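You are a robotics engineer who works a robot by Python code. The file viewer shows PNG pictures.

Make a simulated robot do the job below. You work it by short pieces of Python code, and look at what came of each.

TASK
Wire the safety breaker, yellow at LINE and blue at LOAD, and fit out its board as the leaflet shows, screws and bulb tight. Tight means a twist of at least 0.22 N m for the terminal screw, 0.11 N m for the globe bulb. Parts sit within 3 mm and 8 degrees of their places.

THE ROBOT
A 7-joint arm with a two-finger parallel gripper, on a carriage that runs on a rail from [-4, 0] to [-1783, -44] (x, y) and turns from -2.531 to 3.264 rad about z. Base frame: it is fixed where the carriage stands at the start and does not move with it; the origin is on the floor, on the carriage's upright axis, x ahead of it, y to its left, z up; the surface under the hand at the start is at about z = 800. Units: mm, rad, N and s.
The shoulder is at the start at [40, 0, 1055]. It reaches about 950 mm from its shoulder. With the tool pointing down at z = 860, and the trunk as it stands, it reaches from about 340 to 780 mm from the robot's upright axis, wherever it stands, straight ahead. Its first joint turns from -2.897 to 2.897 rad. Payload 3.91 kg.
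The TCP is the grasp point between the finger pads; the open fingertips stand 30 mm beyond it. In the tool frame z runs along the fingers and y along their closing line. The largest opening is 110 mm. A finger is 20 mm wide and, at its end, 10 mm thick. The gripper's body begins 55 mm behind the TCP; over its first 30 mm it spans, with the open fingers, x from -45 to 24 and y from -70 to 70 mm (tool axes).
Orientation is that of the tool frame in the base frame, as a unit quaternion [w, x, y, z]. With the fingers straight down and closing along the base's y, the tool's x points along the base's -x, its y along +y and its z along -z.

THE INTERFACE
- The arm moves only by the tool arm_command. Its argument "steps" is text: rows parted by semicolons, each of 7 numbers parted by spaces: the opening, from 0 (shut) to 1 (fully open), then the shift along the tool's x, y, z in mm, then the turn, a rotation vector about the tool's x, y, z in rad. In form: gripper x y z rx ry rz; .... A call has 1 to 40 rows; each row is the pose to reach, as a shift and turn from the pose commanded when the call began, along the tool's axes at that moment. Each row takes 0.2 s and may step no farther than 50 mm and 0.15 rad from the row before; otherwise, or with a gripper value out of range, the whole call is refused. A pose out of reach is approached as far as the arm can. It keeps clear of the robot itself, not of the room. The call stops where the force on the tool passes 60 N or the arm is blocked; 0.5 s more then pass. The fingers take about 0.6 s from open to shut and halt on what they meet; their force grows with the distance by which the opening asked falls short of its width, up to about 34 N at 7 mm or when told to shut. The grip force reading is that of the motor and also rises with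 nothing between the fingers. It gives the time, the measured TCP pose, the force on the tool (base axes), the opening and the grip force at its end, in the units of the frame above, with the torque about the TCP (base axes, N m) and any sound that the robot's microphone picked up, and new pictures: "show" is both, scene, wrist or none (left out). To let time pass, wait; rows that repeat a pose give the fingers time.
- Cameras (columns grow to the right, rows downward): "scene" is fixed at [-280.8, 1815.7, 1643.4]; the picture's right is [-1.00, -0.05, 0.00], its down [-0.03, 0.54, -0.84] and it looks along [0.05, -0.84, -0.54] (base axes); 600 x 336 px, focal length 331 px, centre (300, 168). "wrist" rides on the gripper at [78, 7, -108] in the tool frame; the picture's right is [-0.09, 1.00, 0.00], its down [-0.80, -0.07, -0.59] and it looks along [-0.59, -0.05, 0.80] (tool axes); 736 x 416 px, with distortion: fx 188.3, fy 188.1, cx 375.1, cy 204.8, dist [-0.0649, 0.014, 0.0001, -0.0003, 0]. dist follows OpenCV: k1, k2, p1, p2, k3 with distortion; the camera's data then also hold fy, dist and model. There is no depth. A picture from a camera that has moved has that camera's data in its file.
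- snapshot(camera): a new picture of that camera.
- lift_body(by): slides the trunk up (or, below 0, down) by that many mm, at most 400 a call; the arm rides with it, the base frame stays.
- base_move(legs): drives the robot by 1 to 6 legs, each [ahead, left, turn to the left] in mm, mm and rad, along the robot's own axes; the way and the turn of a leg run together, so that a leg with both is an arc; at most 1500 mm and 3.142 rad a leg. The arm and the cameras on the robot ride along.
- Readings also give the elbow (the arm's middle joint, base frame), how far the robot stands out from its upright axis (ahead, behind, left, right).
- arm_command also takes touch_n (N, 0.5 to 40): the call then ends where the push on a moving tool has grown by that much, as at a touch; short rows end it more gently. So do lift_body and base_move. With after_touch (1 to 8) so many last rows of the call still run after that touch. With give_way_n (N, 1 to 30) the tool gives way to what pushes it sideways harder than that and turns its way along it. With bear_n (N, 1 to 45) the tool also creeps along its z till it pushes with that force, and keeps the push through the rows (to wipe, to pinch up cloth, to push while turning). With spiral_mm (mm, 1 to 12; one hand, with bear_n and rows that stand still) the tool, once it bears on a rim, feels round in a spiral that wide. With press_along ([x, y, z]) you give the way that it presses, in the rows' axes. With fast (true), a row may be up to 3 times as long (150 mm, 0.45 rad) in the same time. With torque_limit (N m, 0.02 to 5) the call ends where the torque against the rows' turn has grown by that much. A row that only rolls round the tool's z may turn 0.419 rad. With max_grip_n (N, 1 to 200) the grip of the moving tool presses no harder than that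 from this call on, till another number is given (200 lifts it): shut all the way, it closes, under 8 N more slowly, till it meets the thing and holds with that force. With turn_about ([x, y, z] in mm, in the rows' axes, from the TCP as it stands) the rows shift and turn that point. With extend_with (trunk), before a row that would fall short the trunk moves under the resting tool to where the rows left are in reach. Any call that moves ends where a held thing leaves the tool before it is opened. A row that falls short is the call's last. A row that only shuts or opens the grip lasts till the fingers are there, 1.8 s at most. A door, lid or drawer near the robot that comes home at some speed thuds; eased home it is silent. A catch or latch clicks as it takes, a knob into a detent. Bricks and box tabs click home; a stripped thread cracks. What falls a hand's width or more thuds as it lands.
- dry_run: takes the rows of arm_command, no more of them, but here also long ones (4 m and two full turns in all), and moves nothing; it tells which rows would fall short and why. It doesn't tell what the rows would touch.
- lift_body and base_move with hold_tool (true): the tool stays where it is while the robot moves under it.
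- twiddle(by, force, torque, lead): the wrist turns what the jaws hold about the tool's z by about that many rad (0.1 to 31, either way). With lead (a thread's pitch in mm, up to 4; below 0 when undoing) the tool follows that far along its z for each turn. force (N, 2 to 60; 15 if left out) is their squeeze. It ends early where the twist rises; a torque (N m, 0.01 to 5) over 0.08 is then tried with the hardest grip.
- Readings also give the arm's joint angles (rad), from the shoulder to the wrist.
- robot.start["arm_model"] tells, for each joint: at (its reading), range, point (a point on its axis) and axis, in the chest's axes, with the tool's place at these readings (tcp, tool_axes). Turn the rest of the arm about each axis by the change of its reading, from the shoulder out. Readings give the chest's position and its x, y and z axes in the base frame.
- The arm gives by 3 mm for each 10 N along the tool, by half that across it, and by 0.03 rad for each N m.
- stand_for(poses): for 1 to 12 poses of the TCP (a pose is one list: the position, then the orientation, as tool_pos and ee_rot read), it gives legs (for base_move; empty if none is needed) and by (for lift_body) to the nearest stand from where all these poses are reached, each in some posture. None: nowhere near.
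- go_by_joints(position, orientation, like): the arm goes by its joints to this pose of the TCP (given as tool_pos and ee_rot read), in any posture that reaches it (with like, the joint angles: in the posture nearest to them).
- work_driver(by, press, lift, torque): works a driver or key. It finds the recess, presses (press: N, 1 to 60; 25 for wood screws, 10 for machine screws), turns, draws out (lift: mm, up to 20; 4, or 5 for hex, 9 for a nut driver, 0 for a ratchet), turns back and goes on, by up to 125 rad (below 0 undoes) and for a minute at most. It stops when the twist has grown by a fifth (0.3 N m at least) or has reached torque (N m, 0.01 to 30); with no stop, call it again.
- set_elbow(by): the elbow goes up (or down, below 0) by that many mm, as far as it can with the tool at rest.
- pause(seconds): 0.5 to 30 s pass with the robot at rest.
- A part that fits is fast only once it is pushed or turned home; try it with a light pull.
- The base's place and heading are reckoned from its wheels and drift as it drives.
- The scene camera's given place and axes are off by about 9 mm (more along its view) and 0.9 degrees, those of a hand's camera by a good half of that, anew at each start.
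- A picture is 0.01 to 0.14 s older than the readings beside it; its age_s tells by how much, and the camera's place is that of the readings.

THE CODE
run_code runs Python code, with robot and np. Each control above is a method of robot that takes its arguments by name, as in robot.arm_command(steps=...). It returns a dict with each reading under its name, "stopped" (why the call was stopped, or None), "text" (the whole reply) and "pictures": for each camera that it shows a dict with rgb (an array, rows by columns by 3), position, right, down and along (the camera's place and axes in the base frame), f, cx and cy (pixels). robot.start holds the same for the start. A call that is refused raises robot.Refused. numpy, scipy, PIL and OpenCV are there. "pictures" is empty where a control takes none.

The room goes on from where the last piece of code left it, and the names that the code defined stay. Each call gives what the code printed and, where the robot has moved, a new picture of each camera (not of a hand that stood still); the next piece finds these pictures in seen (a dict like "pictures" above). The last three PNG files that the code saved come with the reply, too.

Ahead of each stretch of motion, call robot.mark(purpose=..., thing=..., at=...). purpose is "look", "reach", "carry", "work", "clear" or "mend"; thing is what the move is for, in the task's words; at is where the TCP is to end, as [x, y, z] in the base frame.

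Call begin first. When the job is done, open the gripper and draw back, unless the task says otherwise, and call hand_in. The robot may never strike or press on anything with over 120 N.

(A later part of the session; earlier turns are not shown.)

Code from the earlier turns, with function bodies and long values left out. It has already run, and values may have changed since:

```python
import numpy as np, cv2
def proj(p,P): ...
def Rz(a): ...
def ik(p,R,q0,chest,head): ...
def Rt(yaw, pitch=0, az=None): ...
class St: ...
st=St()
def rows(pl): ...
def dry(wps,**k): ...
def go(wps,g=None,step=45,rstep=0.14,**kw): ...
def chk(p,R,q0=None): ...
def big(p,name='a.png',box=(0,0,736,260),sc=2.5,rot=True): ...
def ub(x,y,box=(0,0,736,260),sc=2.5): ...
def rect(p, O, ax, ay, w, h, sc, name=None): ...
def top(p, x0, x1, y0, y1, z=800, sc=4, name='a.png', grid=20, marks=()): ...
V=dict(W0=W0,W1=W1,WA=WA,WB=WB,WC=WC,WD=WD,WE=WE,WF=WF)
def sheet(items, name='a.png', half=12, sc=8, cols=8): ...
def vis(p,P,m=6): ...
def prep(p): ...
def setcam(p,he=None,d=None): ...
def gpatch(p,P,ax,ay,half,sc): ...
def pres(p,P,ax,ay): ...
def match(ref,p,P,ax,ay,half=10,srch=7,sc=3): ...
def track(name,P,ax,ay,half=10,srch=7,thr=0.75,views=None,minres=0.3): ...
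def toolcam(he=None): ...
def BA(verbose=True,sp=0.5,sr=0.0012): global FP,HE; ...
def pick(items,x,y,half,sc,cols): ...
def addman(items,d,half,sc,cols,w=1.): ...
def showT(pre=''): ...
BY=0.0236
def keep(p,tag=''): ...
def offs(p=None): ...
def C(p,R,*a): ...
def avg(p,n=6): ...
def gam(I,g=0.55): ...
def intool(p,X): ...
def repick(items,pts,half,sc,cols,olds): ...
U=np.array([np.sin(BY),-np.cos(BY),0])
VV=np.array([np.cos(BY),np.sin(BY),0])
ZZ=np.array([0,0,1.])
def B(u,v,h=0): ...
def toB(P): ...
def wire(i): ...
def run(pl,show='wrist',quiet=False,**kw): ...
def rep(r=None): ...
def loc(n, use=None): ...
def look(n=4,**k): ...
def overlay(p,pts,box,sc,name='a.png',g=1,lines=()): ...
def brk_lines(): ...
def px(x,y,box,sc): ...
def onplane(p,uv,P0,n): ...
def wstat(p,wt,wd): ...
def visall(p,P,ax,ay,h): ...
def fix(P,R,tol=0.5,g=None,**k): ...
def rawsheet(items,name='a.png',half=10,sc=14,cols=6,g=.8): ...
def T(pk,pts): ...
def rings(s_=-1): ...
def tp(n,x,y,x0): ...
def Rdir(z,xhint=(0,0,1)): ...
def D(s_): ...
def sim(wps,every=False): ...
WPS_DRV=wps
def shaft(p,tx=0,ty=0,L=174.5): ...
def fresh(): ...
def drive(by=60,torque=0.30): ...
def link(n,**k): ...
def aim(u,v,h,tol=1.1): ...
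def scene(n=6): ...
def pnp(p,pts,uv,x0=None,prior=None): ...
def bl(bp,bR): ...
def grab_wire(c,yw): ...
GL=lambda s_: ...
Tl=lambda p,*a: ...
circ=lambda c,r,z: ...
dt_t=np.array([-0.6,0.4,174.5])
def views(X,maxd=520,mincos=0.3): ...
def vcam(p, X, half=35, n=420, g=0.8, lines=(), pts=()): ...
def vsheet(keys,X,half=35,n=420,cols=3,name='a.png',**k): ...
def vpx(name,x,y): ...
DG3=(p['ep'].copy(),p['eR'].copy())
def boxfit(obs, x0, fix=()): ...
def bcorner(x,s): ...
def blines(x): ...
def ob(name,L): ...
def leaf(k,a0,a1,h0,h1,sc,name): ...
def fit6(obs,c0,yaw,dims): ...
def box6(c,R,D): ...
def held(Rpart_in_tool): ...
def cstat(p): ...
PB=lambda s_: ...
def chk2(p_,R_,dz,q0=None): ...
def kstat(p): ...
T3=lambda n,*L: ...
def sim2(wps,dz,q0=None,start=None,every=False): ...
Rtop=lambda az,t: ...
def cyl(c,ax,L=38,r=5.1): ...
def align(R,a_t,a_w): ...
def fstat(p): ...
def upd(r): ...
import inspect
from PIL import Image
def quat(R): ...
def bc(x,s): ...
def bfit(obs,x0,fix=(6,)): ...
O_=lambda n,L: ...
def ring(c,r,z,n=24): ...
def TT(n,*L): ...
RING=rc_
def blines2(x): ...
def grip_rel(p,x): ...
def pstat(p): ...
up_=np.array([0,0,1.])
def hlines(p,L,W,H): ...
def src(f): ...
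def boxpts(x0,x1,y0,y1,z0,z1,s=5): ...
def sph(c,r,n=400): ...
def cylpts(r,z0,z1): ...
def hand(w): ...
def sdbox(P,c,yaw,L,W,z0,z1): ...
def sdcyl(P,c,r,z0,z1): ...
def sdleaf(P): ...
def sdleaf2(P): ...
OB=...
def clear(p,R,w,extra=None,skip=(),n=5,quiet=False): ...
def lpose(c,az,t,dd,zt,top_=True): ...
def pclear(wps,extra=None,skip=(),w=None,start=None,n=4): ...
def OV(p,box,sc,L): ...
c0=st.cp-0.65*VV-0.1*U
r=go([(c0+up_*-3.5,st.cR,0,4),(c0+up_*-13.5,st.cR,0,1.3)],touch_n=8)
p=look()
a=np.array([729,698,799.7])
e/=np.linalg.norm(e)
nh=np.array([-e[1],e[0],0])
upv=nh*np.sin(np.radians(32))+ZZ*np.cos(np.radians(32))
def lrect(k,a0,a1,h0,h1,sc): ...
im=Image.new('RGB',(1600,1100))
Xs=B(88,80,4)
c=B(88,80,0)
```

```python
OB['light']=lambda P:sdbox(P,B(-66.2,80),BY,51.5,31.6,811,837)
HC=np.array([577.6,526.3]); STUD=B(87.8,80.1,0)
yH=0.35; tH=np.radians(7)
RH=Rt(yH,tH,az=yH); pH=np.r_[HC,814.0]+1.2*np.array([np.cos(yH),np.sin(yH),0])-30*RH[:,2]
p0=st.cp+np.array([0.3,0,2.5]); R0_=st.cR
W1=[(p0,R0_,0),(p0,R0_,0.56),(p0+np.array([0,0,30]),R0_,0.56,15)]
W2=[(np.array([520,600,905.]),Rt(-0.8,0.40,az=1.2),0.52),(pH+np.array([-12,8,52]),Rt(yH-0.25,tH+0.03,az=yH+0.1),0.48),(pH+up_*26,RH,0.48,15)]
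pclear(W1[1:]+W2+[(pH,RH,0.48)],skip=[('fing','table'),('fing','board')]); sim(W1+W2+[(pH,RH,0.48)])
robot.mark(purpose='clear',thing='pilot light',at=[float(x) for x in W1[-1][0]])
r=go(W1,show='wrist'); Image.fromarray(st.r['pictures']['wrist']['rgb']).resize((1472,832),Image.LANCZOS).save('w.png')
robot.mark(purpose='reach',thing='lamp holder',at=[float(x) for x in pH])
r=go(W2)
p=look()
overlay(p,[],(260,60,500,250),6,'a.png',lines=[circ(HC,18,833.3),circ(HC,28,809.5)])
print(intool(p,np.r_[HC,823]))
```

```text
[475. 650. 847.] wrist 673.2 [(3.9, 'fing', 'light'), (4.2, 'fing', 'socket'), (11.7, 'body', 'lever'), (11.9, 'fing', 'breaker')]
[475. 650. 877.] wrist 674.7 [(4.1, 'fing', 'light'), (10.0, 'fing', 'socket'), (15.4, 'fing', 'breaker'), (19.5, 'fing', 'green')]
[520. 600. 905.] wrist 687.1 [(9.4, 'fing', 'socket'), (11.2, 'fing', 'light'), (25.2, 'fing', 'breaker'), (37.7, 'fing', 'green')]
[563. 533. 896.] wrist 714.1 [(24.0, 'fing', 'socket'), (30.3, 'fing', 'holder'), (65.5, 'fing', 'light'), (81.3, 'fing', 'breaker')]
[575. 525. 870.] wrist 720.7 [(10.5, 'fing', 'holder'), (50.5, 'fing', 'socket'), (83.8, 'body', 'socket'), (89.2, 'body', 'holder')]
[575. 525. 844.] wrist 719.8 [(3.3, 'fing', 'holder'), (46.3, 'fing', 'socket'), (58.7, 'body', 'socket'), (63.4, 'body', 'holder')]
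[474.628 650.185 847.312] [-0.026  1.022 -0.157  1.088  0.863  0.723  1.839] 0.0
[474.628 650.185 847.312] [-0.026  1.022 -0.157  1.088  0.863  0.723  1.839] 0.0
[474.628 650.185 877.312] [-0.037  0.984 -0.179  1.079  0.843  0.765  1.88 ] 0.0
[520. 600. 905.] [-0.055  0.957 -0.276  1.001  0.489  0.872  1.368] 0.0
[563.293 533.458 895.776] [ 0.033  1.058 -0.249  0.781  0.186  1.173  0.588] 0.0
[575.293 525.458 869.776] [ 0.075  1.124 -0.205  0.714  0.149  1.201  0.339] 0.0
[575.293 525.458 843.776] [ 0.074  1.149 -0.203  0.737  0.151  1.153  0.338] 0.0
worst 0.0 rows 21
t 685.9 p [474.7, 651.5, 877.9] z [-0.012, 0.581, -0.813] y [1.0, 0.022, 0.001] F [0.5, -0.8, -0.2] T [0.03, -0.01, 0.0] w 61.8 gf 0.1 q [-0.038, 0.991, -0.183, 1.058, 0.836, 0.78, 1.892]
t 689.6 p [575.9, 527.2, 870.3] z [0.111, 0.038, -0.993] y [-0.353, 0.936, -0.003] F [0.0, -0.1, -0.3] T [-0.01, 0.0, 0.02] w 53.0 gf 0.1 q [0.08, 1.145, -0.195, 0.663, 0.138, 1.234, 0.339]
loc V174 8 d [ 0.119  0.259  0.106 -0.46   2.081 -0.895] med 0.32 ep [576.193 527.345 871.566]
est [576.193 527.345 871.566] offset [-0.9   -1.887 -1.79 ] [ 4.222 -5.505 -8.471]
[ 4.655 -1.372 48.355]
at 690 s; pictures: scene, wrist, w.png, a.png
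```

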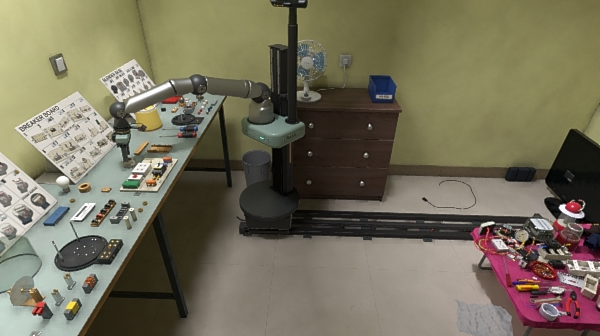

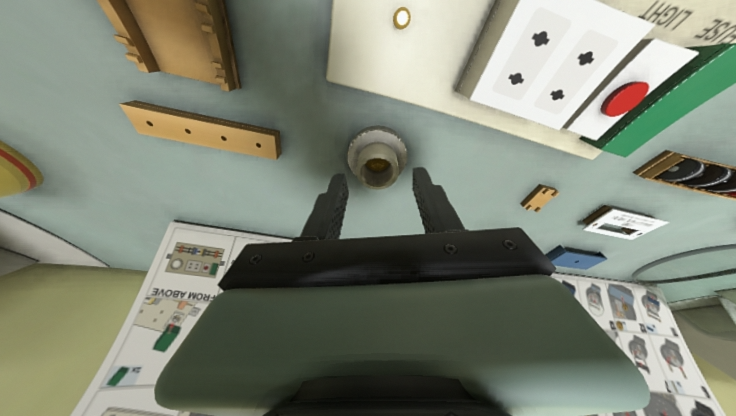

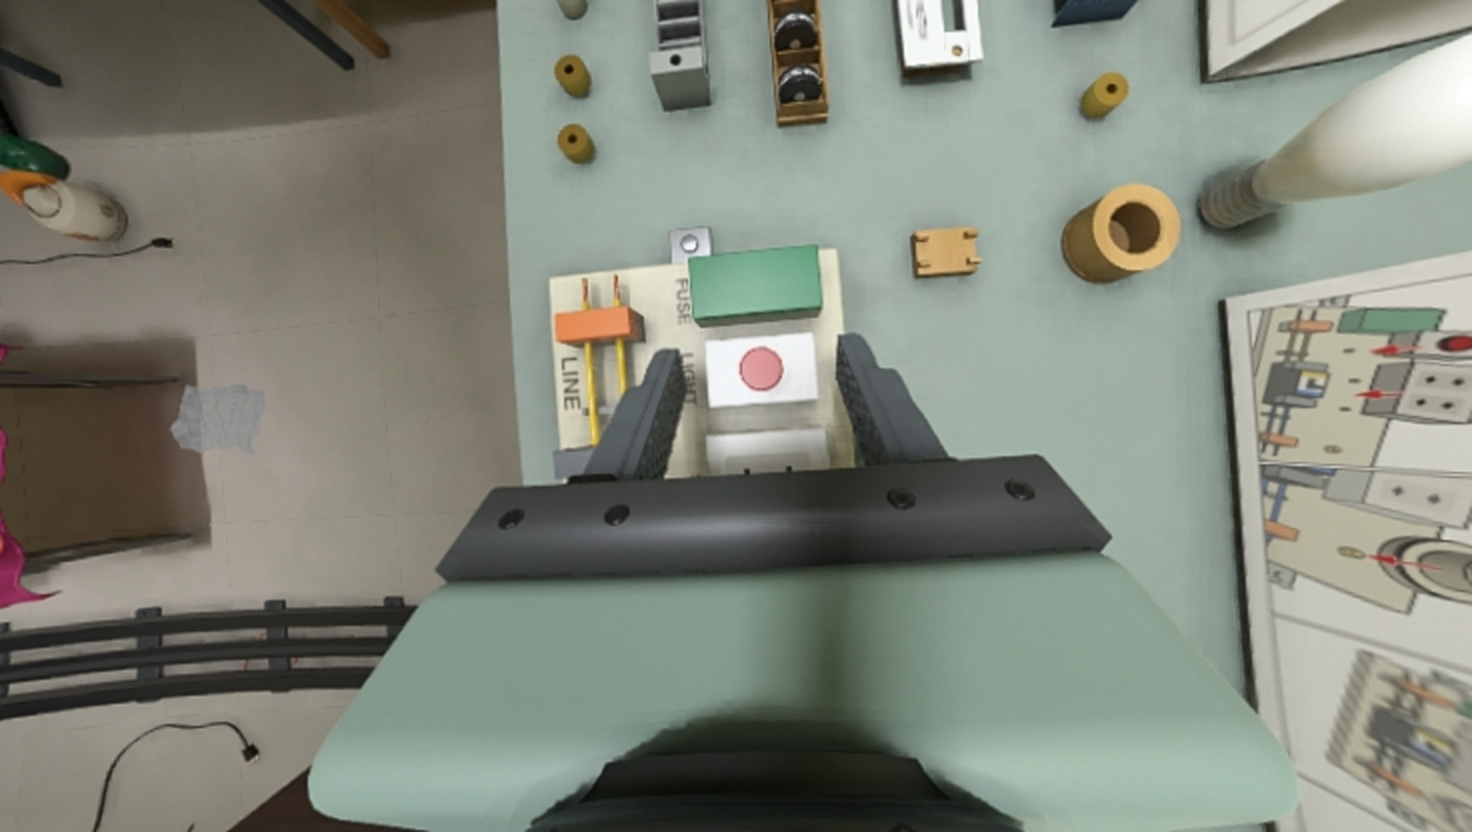

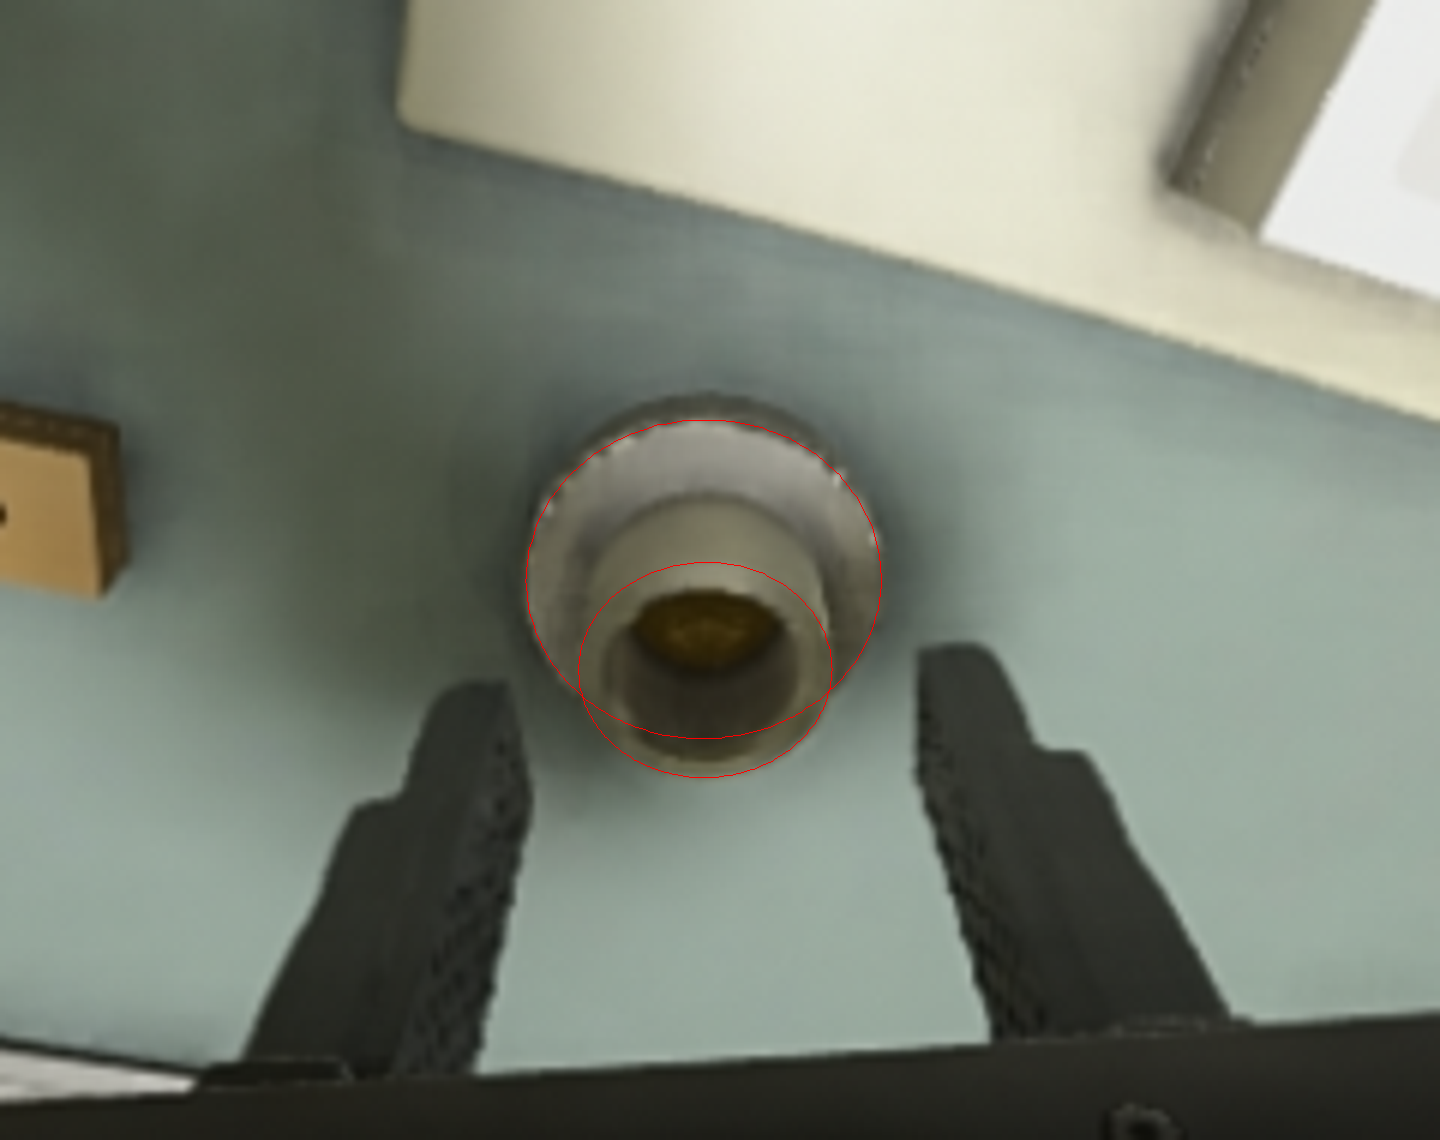

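```python
r=go([C(pH+up_*0.5,RH,0.48,8)],touch_n=4,show='none')
print(r['stopped'])
if not r['stopped']:
    r=go([(st.cp,st.cR,0)],max_grip_n=200)
p=look()
overlay(p,[],(310,120,450,240),10,'a.png',g=0.7,lines=[circ(HC,18,833.3),circ(HC,28,809.5),circ(HC,28,799.7)])
print(intool(p,np.r_[HC,823]),intool(p,np.r_[HC,799.7]))
```

```text
t 691.1 p [575.9, 524.7, 844.3] z [0.118, 0.045, -0.992] y [-0.34, 0.941, 0.002] F [-0.3, 0.1, -0.1] T [0.01, 0.01, 0.02] w 53.0 gf 0.0 q [0.075, 1.147, -0.194, 0.738, 0.141, 1.148, 0.346]
None
t 691.6 p [575.8, 524.7, 844.5] z [0.118, 0.045, -0.992] y [-0.34, 0.941, 0.002] F [0.1, -0.2, 0.1] T [0.01, 0.02, 0.01] w 34.8 gf 33.9 q [0.075, 1.147, -0.194, 0.738, 0.141, 1.148, 0.346]
    {'mean force': [-0.14, -0.15, -0.16]} 
loc V175 7 d [-0.404 -0.155  0.236  0.577  1.913 -0.75 ] med 0.3 ep [575.613 524.907 844.732]
est [575.613 524.907 844.732] offset [-1.221 -1.336 -2.245] [-0.395 -2.965 -4.203]
[ 0.411  0.562 21.856] [ 3.342  0.481 44.971]
at 692 s; pictures: scene, wrist, a.png
```

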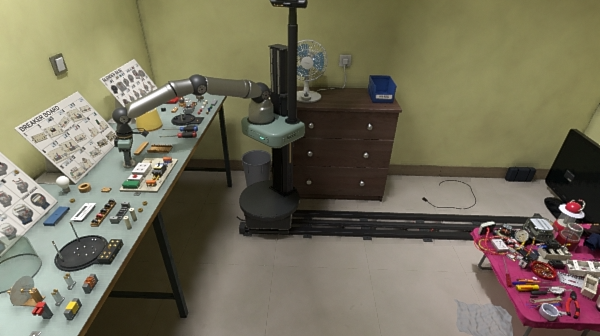

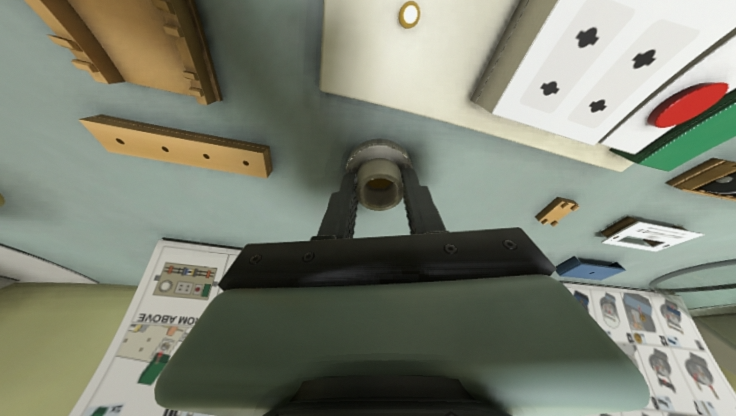

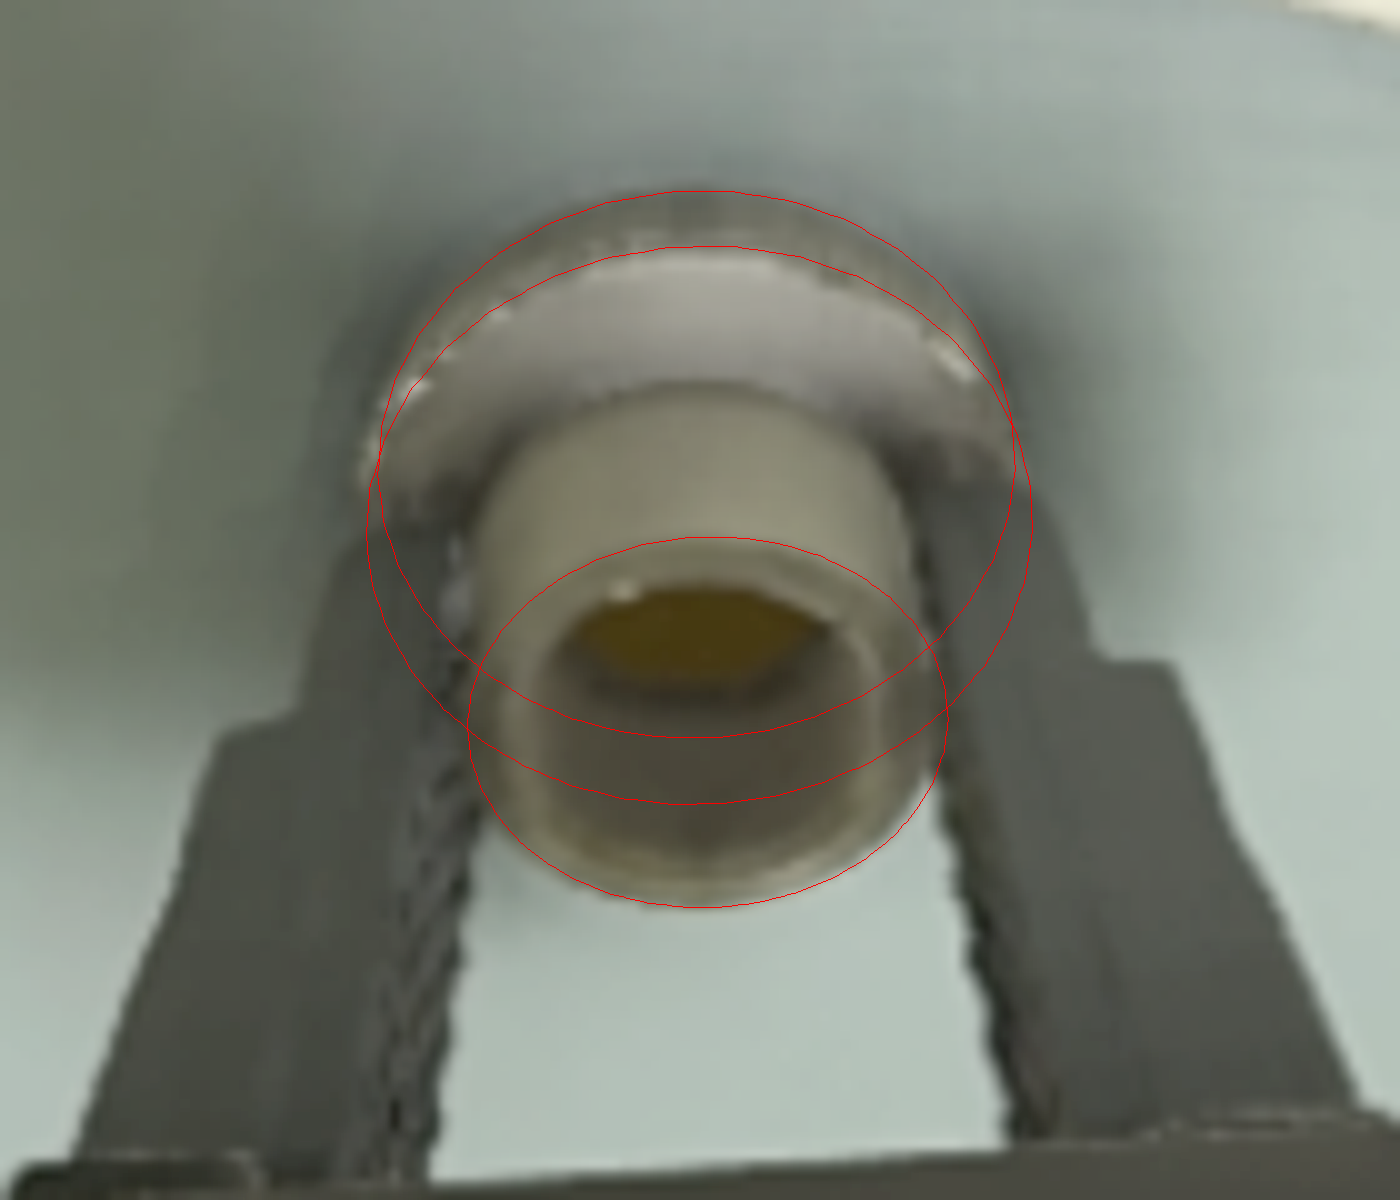

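```python
pc=intool(p,np.r_[HC,799.7]); pc[1]=-0.05
pR=p['eR'].T@Rz(yH); 
RHb=Rz(0.75)@pR.T; pHb=STUD-RHb@pc; print(pHb)
del OB['holder']
HH=np.r_[cylpts(28,0,9),cylpts(18,9,33)]@pR.T+pc
W=[(st.cp+np.array([-4,0,22]),st.cR,0,12),(pHb+np.array([35,3,32]),Rz(0.6)@pR.T,0),(pHb+np.array([3,0,24]),RHb,0),C(pHb+up_*14,RHb,0,10)]
pclear(W+[(pHb,RHb,0)],extra=HH,w=35,skip=[('held','table')])
robot.mark(purpose='carry',thing='lamp holder',at=[float(x) for x in pHb])
r=go(W)
p=look(); pstat(p)
def hcirc(p):
    f=lambda r_,z: [p['ep']+p['eR']@(pc+pR@np.array([r_*np.cos(t),r_*np.sin(t),z])) for t in np.linspace(0,2*np.pi,37)]
    return [f(17.6,33.6),f(28,9.5),f(28,0)]
overlay(p,[],(280,90,480,240),7,'a.png',g=0.7,lines=hcirc(p)+[circ(STUD,5,819.6)])
```

```text
[477.352 511.948 856.684]
[570. 524. 864.] wrist 714.4 [(16.9, 'held', 'board'), (22.7, 'fing', 'table'), (30.3, 'fing', 'board'), (48.9, 'fing', 'socket')]
[512. 515. 889.] wrist 706.1 [(12.9, 'held', 'board'), (21.9, 'held', 'socket'), (27.8, 'fing', 'socket'), (30.2, 'fing', 'board')]
[480. 512. 881.] wrist 659.5 [(21.5, 'held', 'socket'), (24.0, 'held', 'board'), (25.9, 'fing', 'socket'), (34.3, 'held', 'clipB')]
[476. 511. 868.] wrist 639.6 [(11.7, 'held', 'board'), (23.3, 'held', 'socket'), (23.8, 'fing', 'socket'), (25.7, 'fing', 'board')]
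[477. 512. 857.] wrist 637.6 [(-0.0, 'held', 'board'), (13.9, 'fing', 'board'), (19.9, 'fing', 'socket'), (22.6, 'held', 'socket')]
t 693.7 p [477.0, 513.4, 870.3] z [0.092, 0.083, -0.992] y [-0.679, 0.734, -0.001] F [-0.4, -0.2, 0.1] T [0.02, 0.02, -0.01] w 34.8 gf 33.9 q [-0.007, 0.836, -0.129, 1.271, 0.11, 0.92, 0.007]
loc V176 14 d [-0.032 -0.193  0.241 -0.852  1.624  0.502] med 0.21 ep [476.864 512.735 870.666]
est [476.864 512.735 870.666] offset [-0.733 -2.123 -2.228] [ 4.723 -3.884 -4.875]
bottom centre [87.23 79.58 13.97] long [-0.665  0.747 -0.004] up [-0.005  0.001  1.   ]
at 694 s; pictures: scene, wrist, a.png
```

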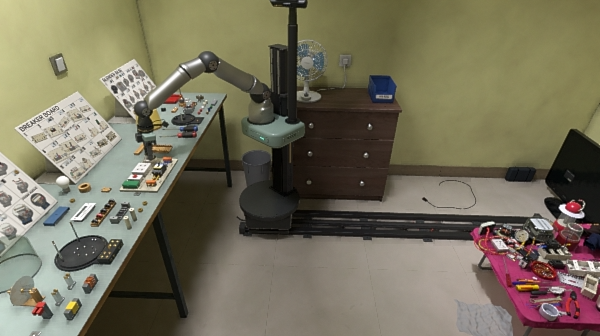

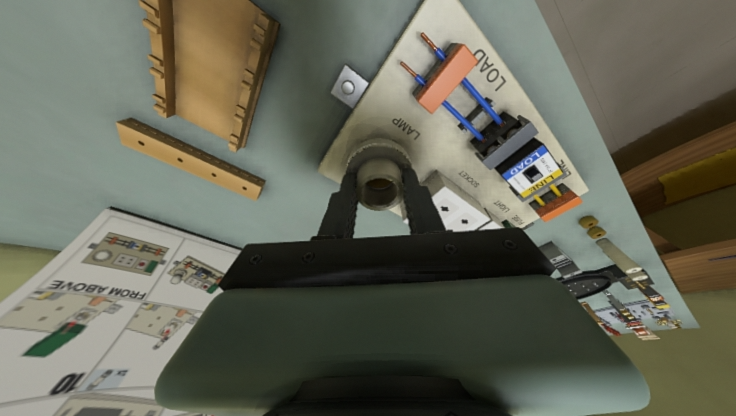

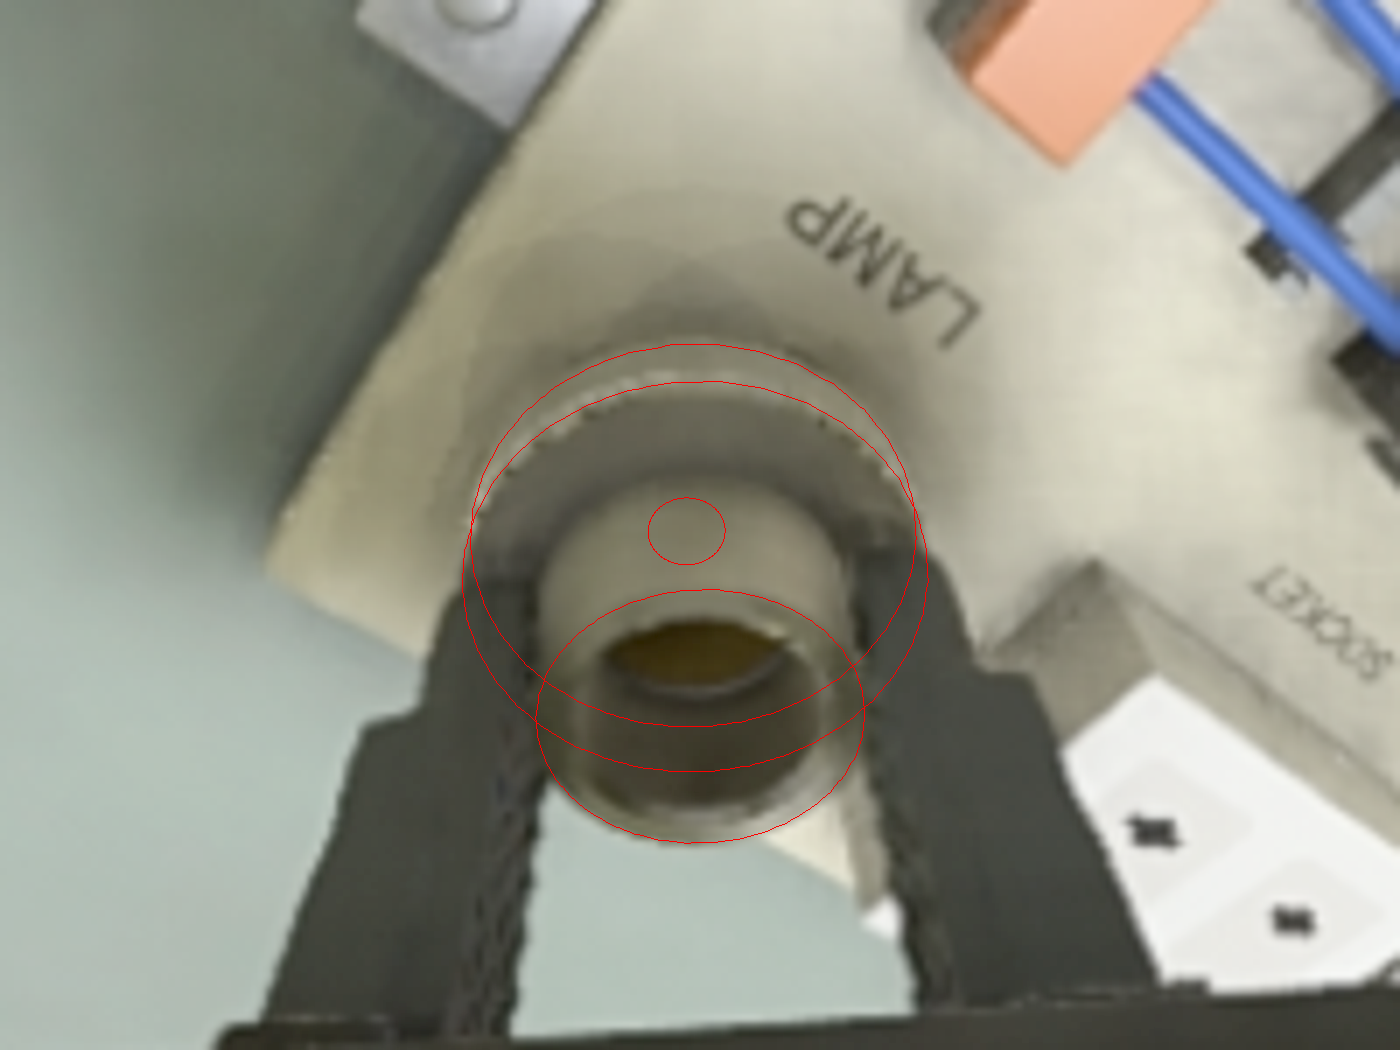

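```python
c0=st.cp+0.45*U+0.45*VV
r=go([(c0+up_*-4,st.cR,0,4),(c0+up_*-17.5,st.cR,0,1.5)],touch_n=10)
print(r['stopped'])
p=look(); pstat(p)
```

```text
t 696.4 p [477.4, 513.0, 860.2] z [0.092, 0.089, -0.992] y [-0.678, 0.735, 0.004] F [1.1, -0.3, -0.7] T [0.03, 0.0, 0.01] w 34.8 gf 34.2 q [-0.003, 0.845, -0.124, 1.283, 0.113, 0.89, 0.003]
    {'stopped in row 11': "the force on the tool changed by as much as was asked; the commanded pose now lies on the row's line, as far along as the tool got"} 
stopped in row 11: the force on the tool changed by as much as was asked; the commanded pose now lies on the row's line, as far along as the tool got
loc V177 14 d [-0.062 -0.582  0.213 -1.122  1.277  0.735] med 0.18 ep [477.508 512.13  860.354]
est [477.508 512.13  860.354] offset [-0.916 -1.957 -0.154] [-1.195 -2.321 -4.565]
bottom centre [87.59 80.29  3.67] long [-0.664  0.747  0.001] up [ 0.001 -0.001  1.   ]
at 696 s; pictures: scene, wrist
```

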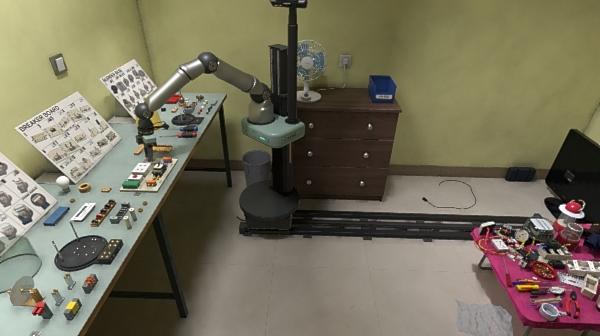

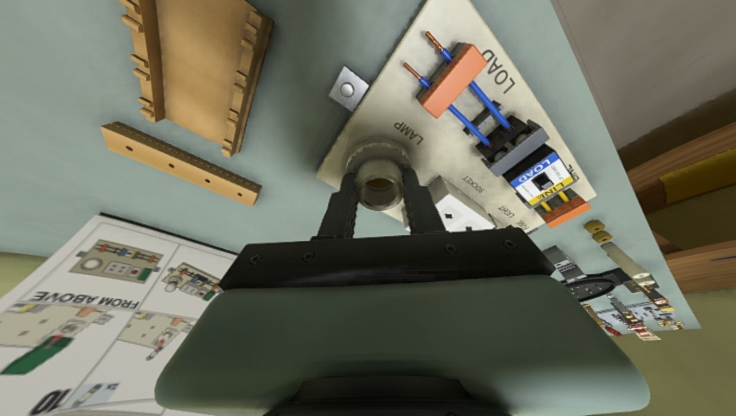

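```python
robot.mark(purpose='work',thing='lamp holder',at=[float(x) for x in pHb])
c0=st.cp+np.array([0.1,0,0])
r=go([(c0+up_*-2.5,st.cR,0),(c0+up_*-10.5,st.cR,0,1.4),(c0+up_*-10.5,st.cR,0)],touch_n=28)
print(r['stopped'])
p=look(); pstat(p)
```

```text
HEARD snap at 698.1
t 698.1 p [477.4, 512.9, 856.4] z [0.094, 0.088, -0.992] y [-0.679, 0.734, 0.001] F [-1.4, 0.1, 11.5] T [0.05, 0.08, 0.0] w 34.8 gf 33.8 q [-0.005, 0.853, -0.126, 1.281, 0.112, 0.887, 0.005]
    {'heard': 'snap'} 
None
loc V178 14 d [ 0.185 -0.17   0.024 -1.016  1.03  -0.165] med 0.18 ep [477.454 512.148 856.476]
est [477.454 512.148 856.476] offset [-0.762 -1.975 -6.776] [ 0.605 -0.286 -5.05 ]
bottom centre [87.65 80.32 -0.21] long [-0.665  0.747  0.001] up [-0.001 -0.003  1.   ]
at 698 s; pictures: scene, wrist
```

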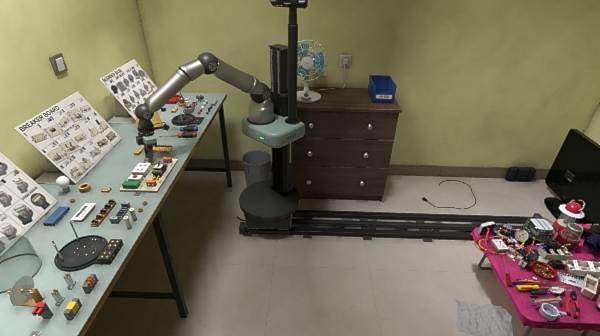

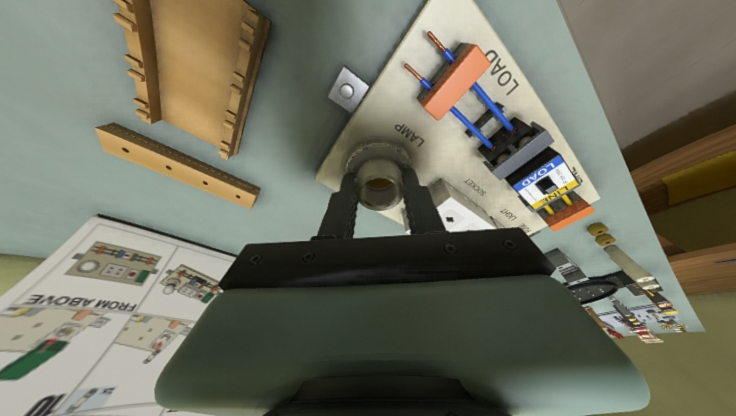

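```python
vsheet(['V178','V160','V176'],B(42,0,22),half=32,n=560,cols=3,name='a.png',g=0.6)
```

```text
at 698 s; pictures: a.png
```

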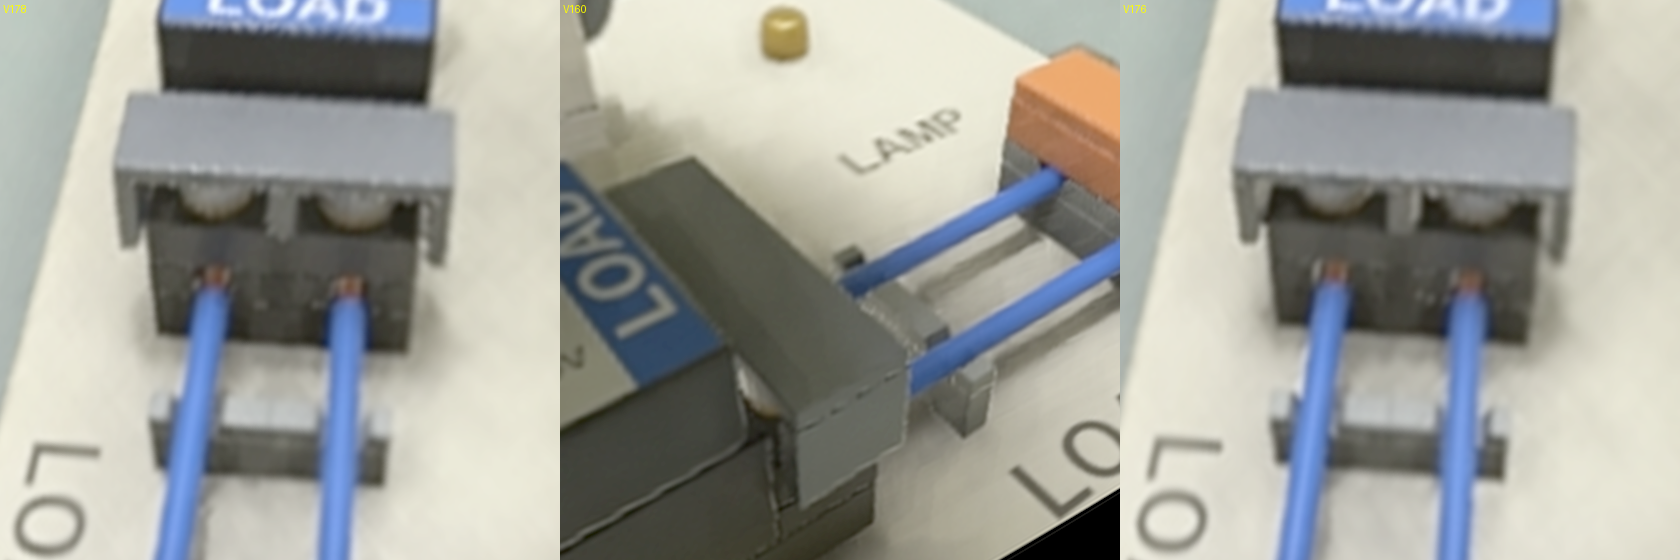

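```python
OB['holder']=lambda P:np.minimum(sdcyl(P,STUD,28,811,821.3),sdcyl(P,STUD,18,811,845.3))
OB['srack']=lambda P:sdbox(P,(592,375),0,28,124,799,815)
OB['wrack']=lambda P:sdbox(P,(490,370),0,110,100,799,822)
BULB=np.array([734.7,749.3])
def sdbulb(P,b):
    return np.minimum.reduce([sdcyl(P,b,13,799,822),np.linalg.norm(P-np.r_[b,853.4],axis=1)-22.6,np.linalg.norm(P-np.r_[b,836],axis=1)-17.5])
print(dt_t, DG3, WPS_DRV)
SHAFT=np.array([[0,0,z] for z in np.arange(60,175,2.)])
HANDLE=cylpts(15.5,-50,60)
def rpose(b,push,s,e=10,zt=804.5,gap=0):
    psi=np.radians(push-90); d=np.array([np.cos(psi),np.sin(psi),0]); n=np.array([-d[1],d[0],0])
    R=Rtop(psi,np.radians(90-s)); tip=np.r_[b,zt]-n*(15.8+gap)+d*e
    return tip-R@np.array([0,0,174.5]),R
def rinfo(b,push,s,shz=975,**k):
    p_,R=rpose(b,push,s,**k); w=p_-205*R[:,2]; S=SHAFT@R.T+p_
    o=clear(p_,R,30,extra=HANDLE,quiet=True)
    print(np.round(b,0),'rad %.0f'%np.hypot(*b),'push',push,'s',s,'wrist',w.round(0),'%.1f'%np.linalg.norm(w-np.array([25.2,31.1,shz])),'shaft-ring %.1f'%(OB['ring'](S).min()-2.8),'bulb-ring %.1f'%(np.hypot(*(b-RING[:2]))-35.2),'nut %.1f'%(OB['nut'](S).min()-2.8),o[:2])
b=BULB.copy()
for push,s,L in [(158,26,25),(158,30,20),(160,33,15),(163,34,15),(166,34,15),(169,34,15),(172,32,15),(175,28,15),(177,24,10),(178,24,0)]:
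    rinfo(b,push,s); b=b+L*np.array([np.cos(np.radians(push)),np.sin(np.radians(push))])
```

```text
[ -0.6   0.4 174.5] (array([380.401, 218.428, 815.235]), array([[ 0.056,  0.121,  0.991],
       [ 0.01 , -0.993,  0.12 ],
       [ 0.998,  0.003, -0.057]])) [(array([384.326, 216.597, 857.496]), None, 0.0, 25), ((420, 275, 925), array([[ 0.211,  0.039,  0.977],
       [-0.039, -0.998,  0.049],
       [ 0.977, -0.049, -0.209]])), ((430, 400, 1000), array([[ 0.481, -0.338,  0.809],
       [-0.478, -0.875, -0.081],
       [ 0.735, -0.348, -0.582]])), ((425, 500, 1050), array([[ 0.267, -0.869,  0.416],
       [-0.929, -0.347, -0.129],
       [ 0.256, -0.352, -0.9  ]])), (array([ 387.735,  622.593, 1059.15 ]), array([[-0.267, -0.964,  0.   ],
       [-0.964,  0.267,  0.   ],
       [ 0.   ,  0.   , -1.   ]])), (array([ 384.735,  627.593, 1031.15 ]), array([[-0.267, -0.964,  0.   ],
       [-0.964,  0.267,  0.   ],
       [ 0.   ,  0.   , -1.   ]]))]
[735. 749.] rad 1049 push 158 s 26 wrist [625. 436. 971.] 724.2 shaft-ring 47.6 bulb-ring 35.0 nut 92.2 [(29.3, 'held', 'leaf'), (35.0, 'fing', 'leaf')]
[712. 759.] rad 1040 push 158 s 30 wrist [607. 457. 994.] 721.3 shaft-ring 24.2 bulb-ring 17.2 nut 68.1 [(49.6, 'held', 'table'), (51.3, 'held', 'leaf')]
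[693. 766.] rad 1033 push 160 s 33 wrist [ 602.  471. 1011.] 726.7 shaft-ring 9.6 bulb-ring 8.4 nut 48.8 [(49.9, 'held', 'ring'), (55.3, 'held', 'table')]
[679. 771.] rad 1028 push 163 s 34 wrist [ 605.  475. 1017.] 731.6 shaft-ring 3.1 bulb-ring 6.6 nut 34.8 [(48.4, 'held', 'ring'), (57.1, 'held', 'table')]
[665. 776.] rad 1021 push 166 s 34 wrist [ 606.  476. 1017.] 733.1 shaft-ring 0.6 bulb-ring 9.2 nut 22.7 [(47.1, 'held', 'ring'), (57.1, 'held', 'table')]
[650. 779.] rad 1015 push 169 s 34 wrist [ 607.  477. 1017.] 734.7 shaft-ring 2.4 bulb-ring 15.7 nut 15.6 [(46.5, 'held', 'ring'), (57.1, 'held', 'table')]
[635. 782.] rad 1008 push 172 s 32 wrist [ 608.  471. 1006.] 730.5 shaft-ring 7.0 bulb-ring 24.7 nut 17.3 [(45.2, 'held', 'ring'), (53.4, 'held', 'table')]
[620. 784.] rad 1000 push 175 s 28 wrist [608. 459. 983.] 722.9 shaft-ring 14.2 bulb-ring 35.2 nut 26.7 [(43.4, 'held', 'ring'), (45.8, 'held', 'table')]
[605. 786.] rad 992 push 177 s 24 wrist [604. 449. 959.] 713.5 shaft-ring 24.9 bulb-ring 46.7 nut 39.7 [(38.0, 'held', 'table'), (44.5, 'held', 'ring')]
[595. 786.] rad 986 push 178 s 24 wrist [600. 449. 959.] 710.5 shaft-ring 33.8 bulb-ring 54.8 nut 49.0 [(38.0, 'held', 'table'), (44.2, 'held', 'fstand')]
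at 698 s; pictures: none, as the robot has not moved
```

```python
p0=st.cp+np.array([0,0,6.0]); R0_=st.cR
robot.mark(purpose='clear',thing='lamp holder',at=[float(x) for x in p0+up_*140])
r=go([(p0,R0_,0,4),(p0,R0_,0.44)],show='none')
pb=st.p.copy()
r=upd(robot.lift_body(by=140)); r=st.r
print(r['text'])
st.cp=st.cp+np.array([0,0,st.p[2]-pb[2]]); print(st.cp,st.p)
p=fresh()
```

```text
t 699.0 p [478.2, 512.7, 856.6] z [0.09, 0.087, -0.992] y [-0.679, 0.734, 0.002] F [-0.2, -0.6, -0.1] T [0.02, 0.0, 0.03] w 48.8 gf 0.0 q [-0.003, 0.848, -0.126, 1.288, 0.112, 0.885, 0.003]
clock: 701.3
tool_pos: [477.5, 512.0, 995.5]
ee_rot: [0.059, -0.364, 0.929, 0.023]
wrist_force: [0.3, -0.2, -0.1]
torque: [0.0, -0.05, -0.02]
gripper_width: 48.8
finger_force: 0.1
joint angles: [-0.007, 0.852, -0.129, 1.286, 0.115, 0.885, 0.002]
elbow: [219.9, 269.3, 1358.2]
trunk travel left (down, up): [-581.0, 9.0]
robot x, y, heading: [2.0, -0.1, 0.889]
stands out: [738.0, 1384.0, 1592.0, 233.0]
chest position: [0.3, 0.8, 1135.7]
chest axes: [[0.6308, 0.7759, 0.0001], [-0.7759, 0.6308, 0.0], [0.0, -0.0001, 1.0]]
[476.692 510.172 994.6  ] [477.5 512.  995.5]
loc V179 19 d [ 0.316  0.13   0.649  0.817 -0.431 -0.925] med 0.15 ep [477.024 511.623 996.013]
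est [477.024 511.623 996.013] offset [-0.332 -1.451 -1.413] [ 0.368 -0.018 -4.372]
at 701 s; pictures: scene, wrist
```

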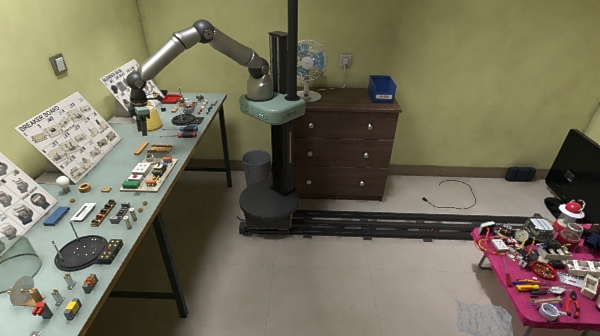

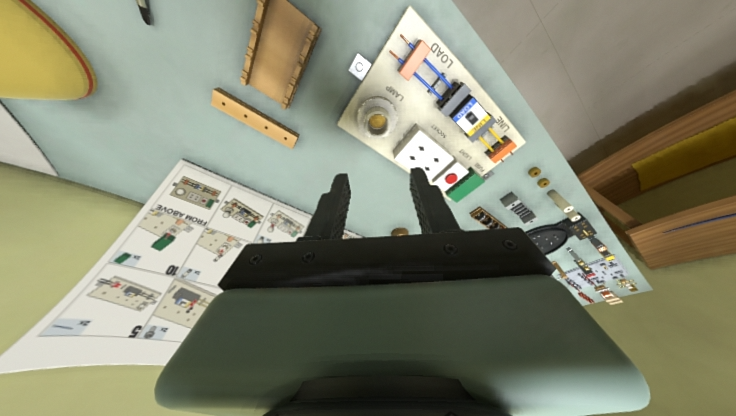

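```python
SHO=np.array([25.2,31.1,1135.])
Xd=np.array([470,232,808.])
vs=[v for v in views(Xd,420) if v[0].startswith('V') and int(v[0][1:])>88]; print(vs)
pDg=DG3[0]+np.array([-0.35,3,0]); RDg=DG3[1]
WD=[(np.array([462,430,985.]),Rt(1.9,.25,az=.4),0.42),(np.array([450,320,950.]),Rt(2.9,.6,az=.15),0.40),(np.array([420,236,892.]),Rt(np.pi+.12,1.15,az=.12),0.38),(pDg+up_*40,RDg,0.38,25)]
sim(WD+[(pDg,RDg,0.38)]); dry(WD+[(pDg,RDg,0.38)])
```

```text
[('V92', 213, 207, -171, 24), ('V93', 213, 207, -171, 24), ('V101', 216, 211, -170, 27), ('V102', 213, 206, -171, 25), ('V123', 352, 230, 118, 28), ('V124', 348, 223, 118, 27)]
[462. 430. 985.] [ 0.169  0.661  0.069  1.7   -0.25   0.561 -0.933] 0.0
[450. 320. 950.] [-0.472  0.73  -0.766  2.172 -0.833 -0.141 -1.186] 0.0
[420. 236. 892.] [-1.01   1.701 -1.056  2.458  0.097 -0.755 -1.427] 0.0
[380.051 221.428 855.235] [-1.395  2.059 -0.779  2.367  0.978 -0.463 -1.692] 0.0
[380.051 221.428 815.235] [-1.346  2.059 -0.713  2.27   1.207 -0.509 -1.908] 0.0
worst 0.0 rows 26
every row is in reach
at 701 s; pictures: scene, wrist
```

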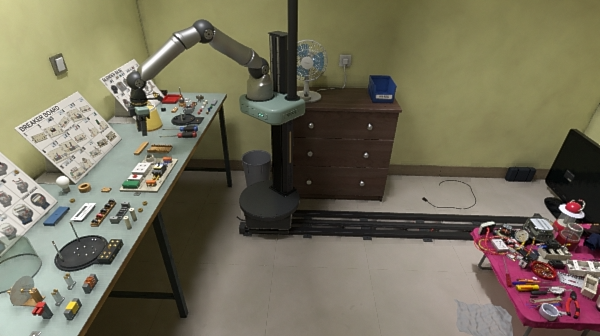

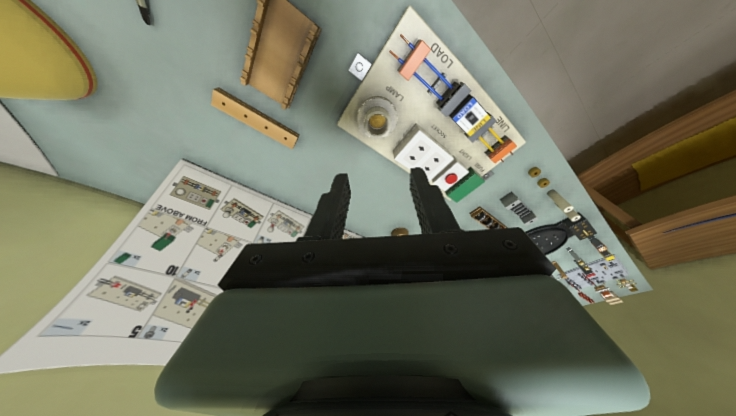

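```python
robot.mark(purpose='reach',thing='screwdriver',at=[float(x) for x in pDg])
r=go(WD)
p=look()
axl=[[pDg+RDg@np.array([0,0,z]) for z in (-45,174.5)]]
overlay(p,[pDg+RDg@dt_t],(240,20,520,260),5,'a.png',lines=axl)
```

```text
t 707.7 p [382.8, 222.9, 858.1] z [0.99, 0.127, -0.058] y [0.127, -0.992, 0.005] F [0.2, -0.4, 0.4] T [0.01, 0.05, 0.0] w 41.9 gf 0.0 q [-1.016, 1.74, -0.681, 2.365, 1.1, -0.904, -2.08]
loc V180 4 d [ 0.129 -0.773 -0.442  0.07   1.169 -2.09 ] med 0.59 ep [382.91  222.213 857.444]
est [382.91  222.213 857.444] offset [-2.859 -0.786 -2.209] [ 1.722 -3.147 -5.226]
at 708 s; pictures: scene, wrist, a.png
```

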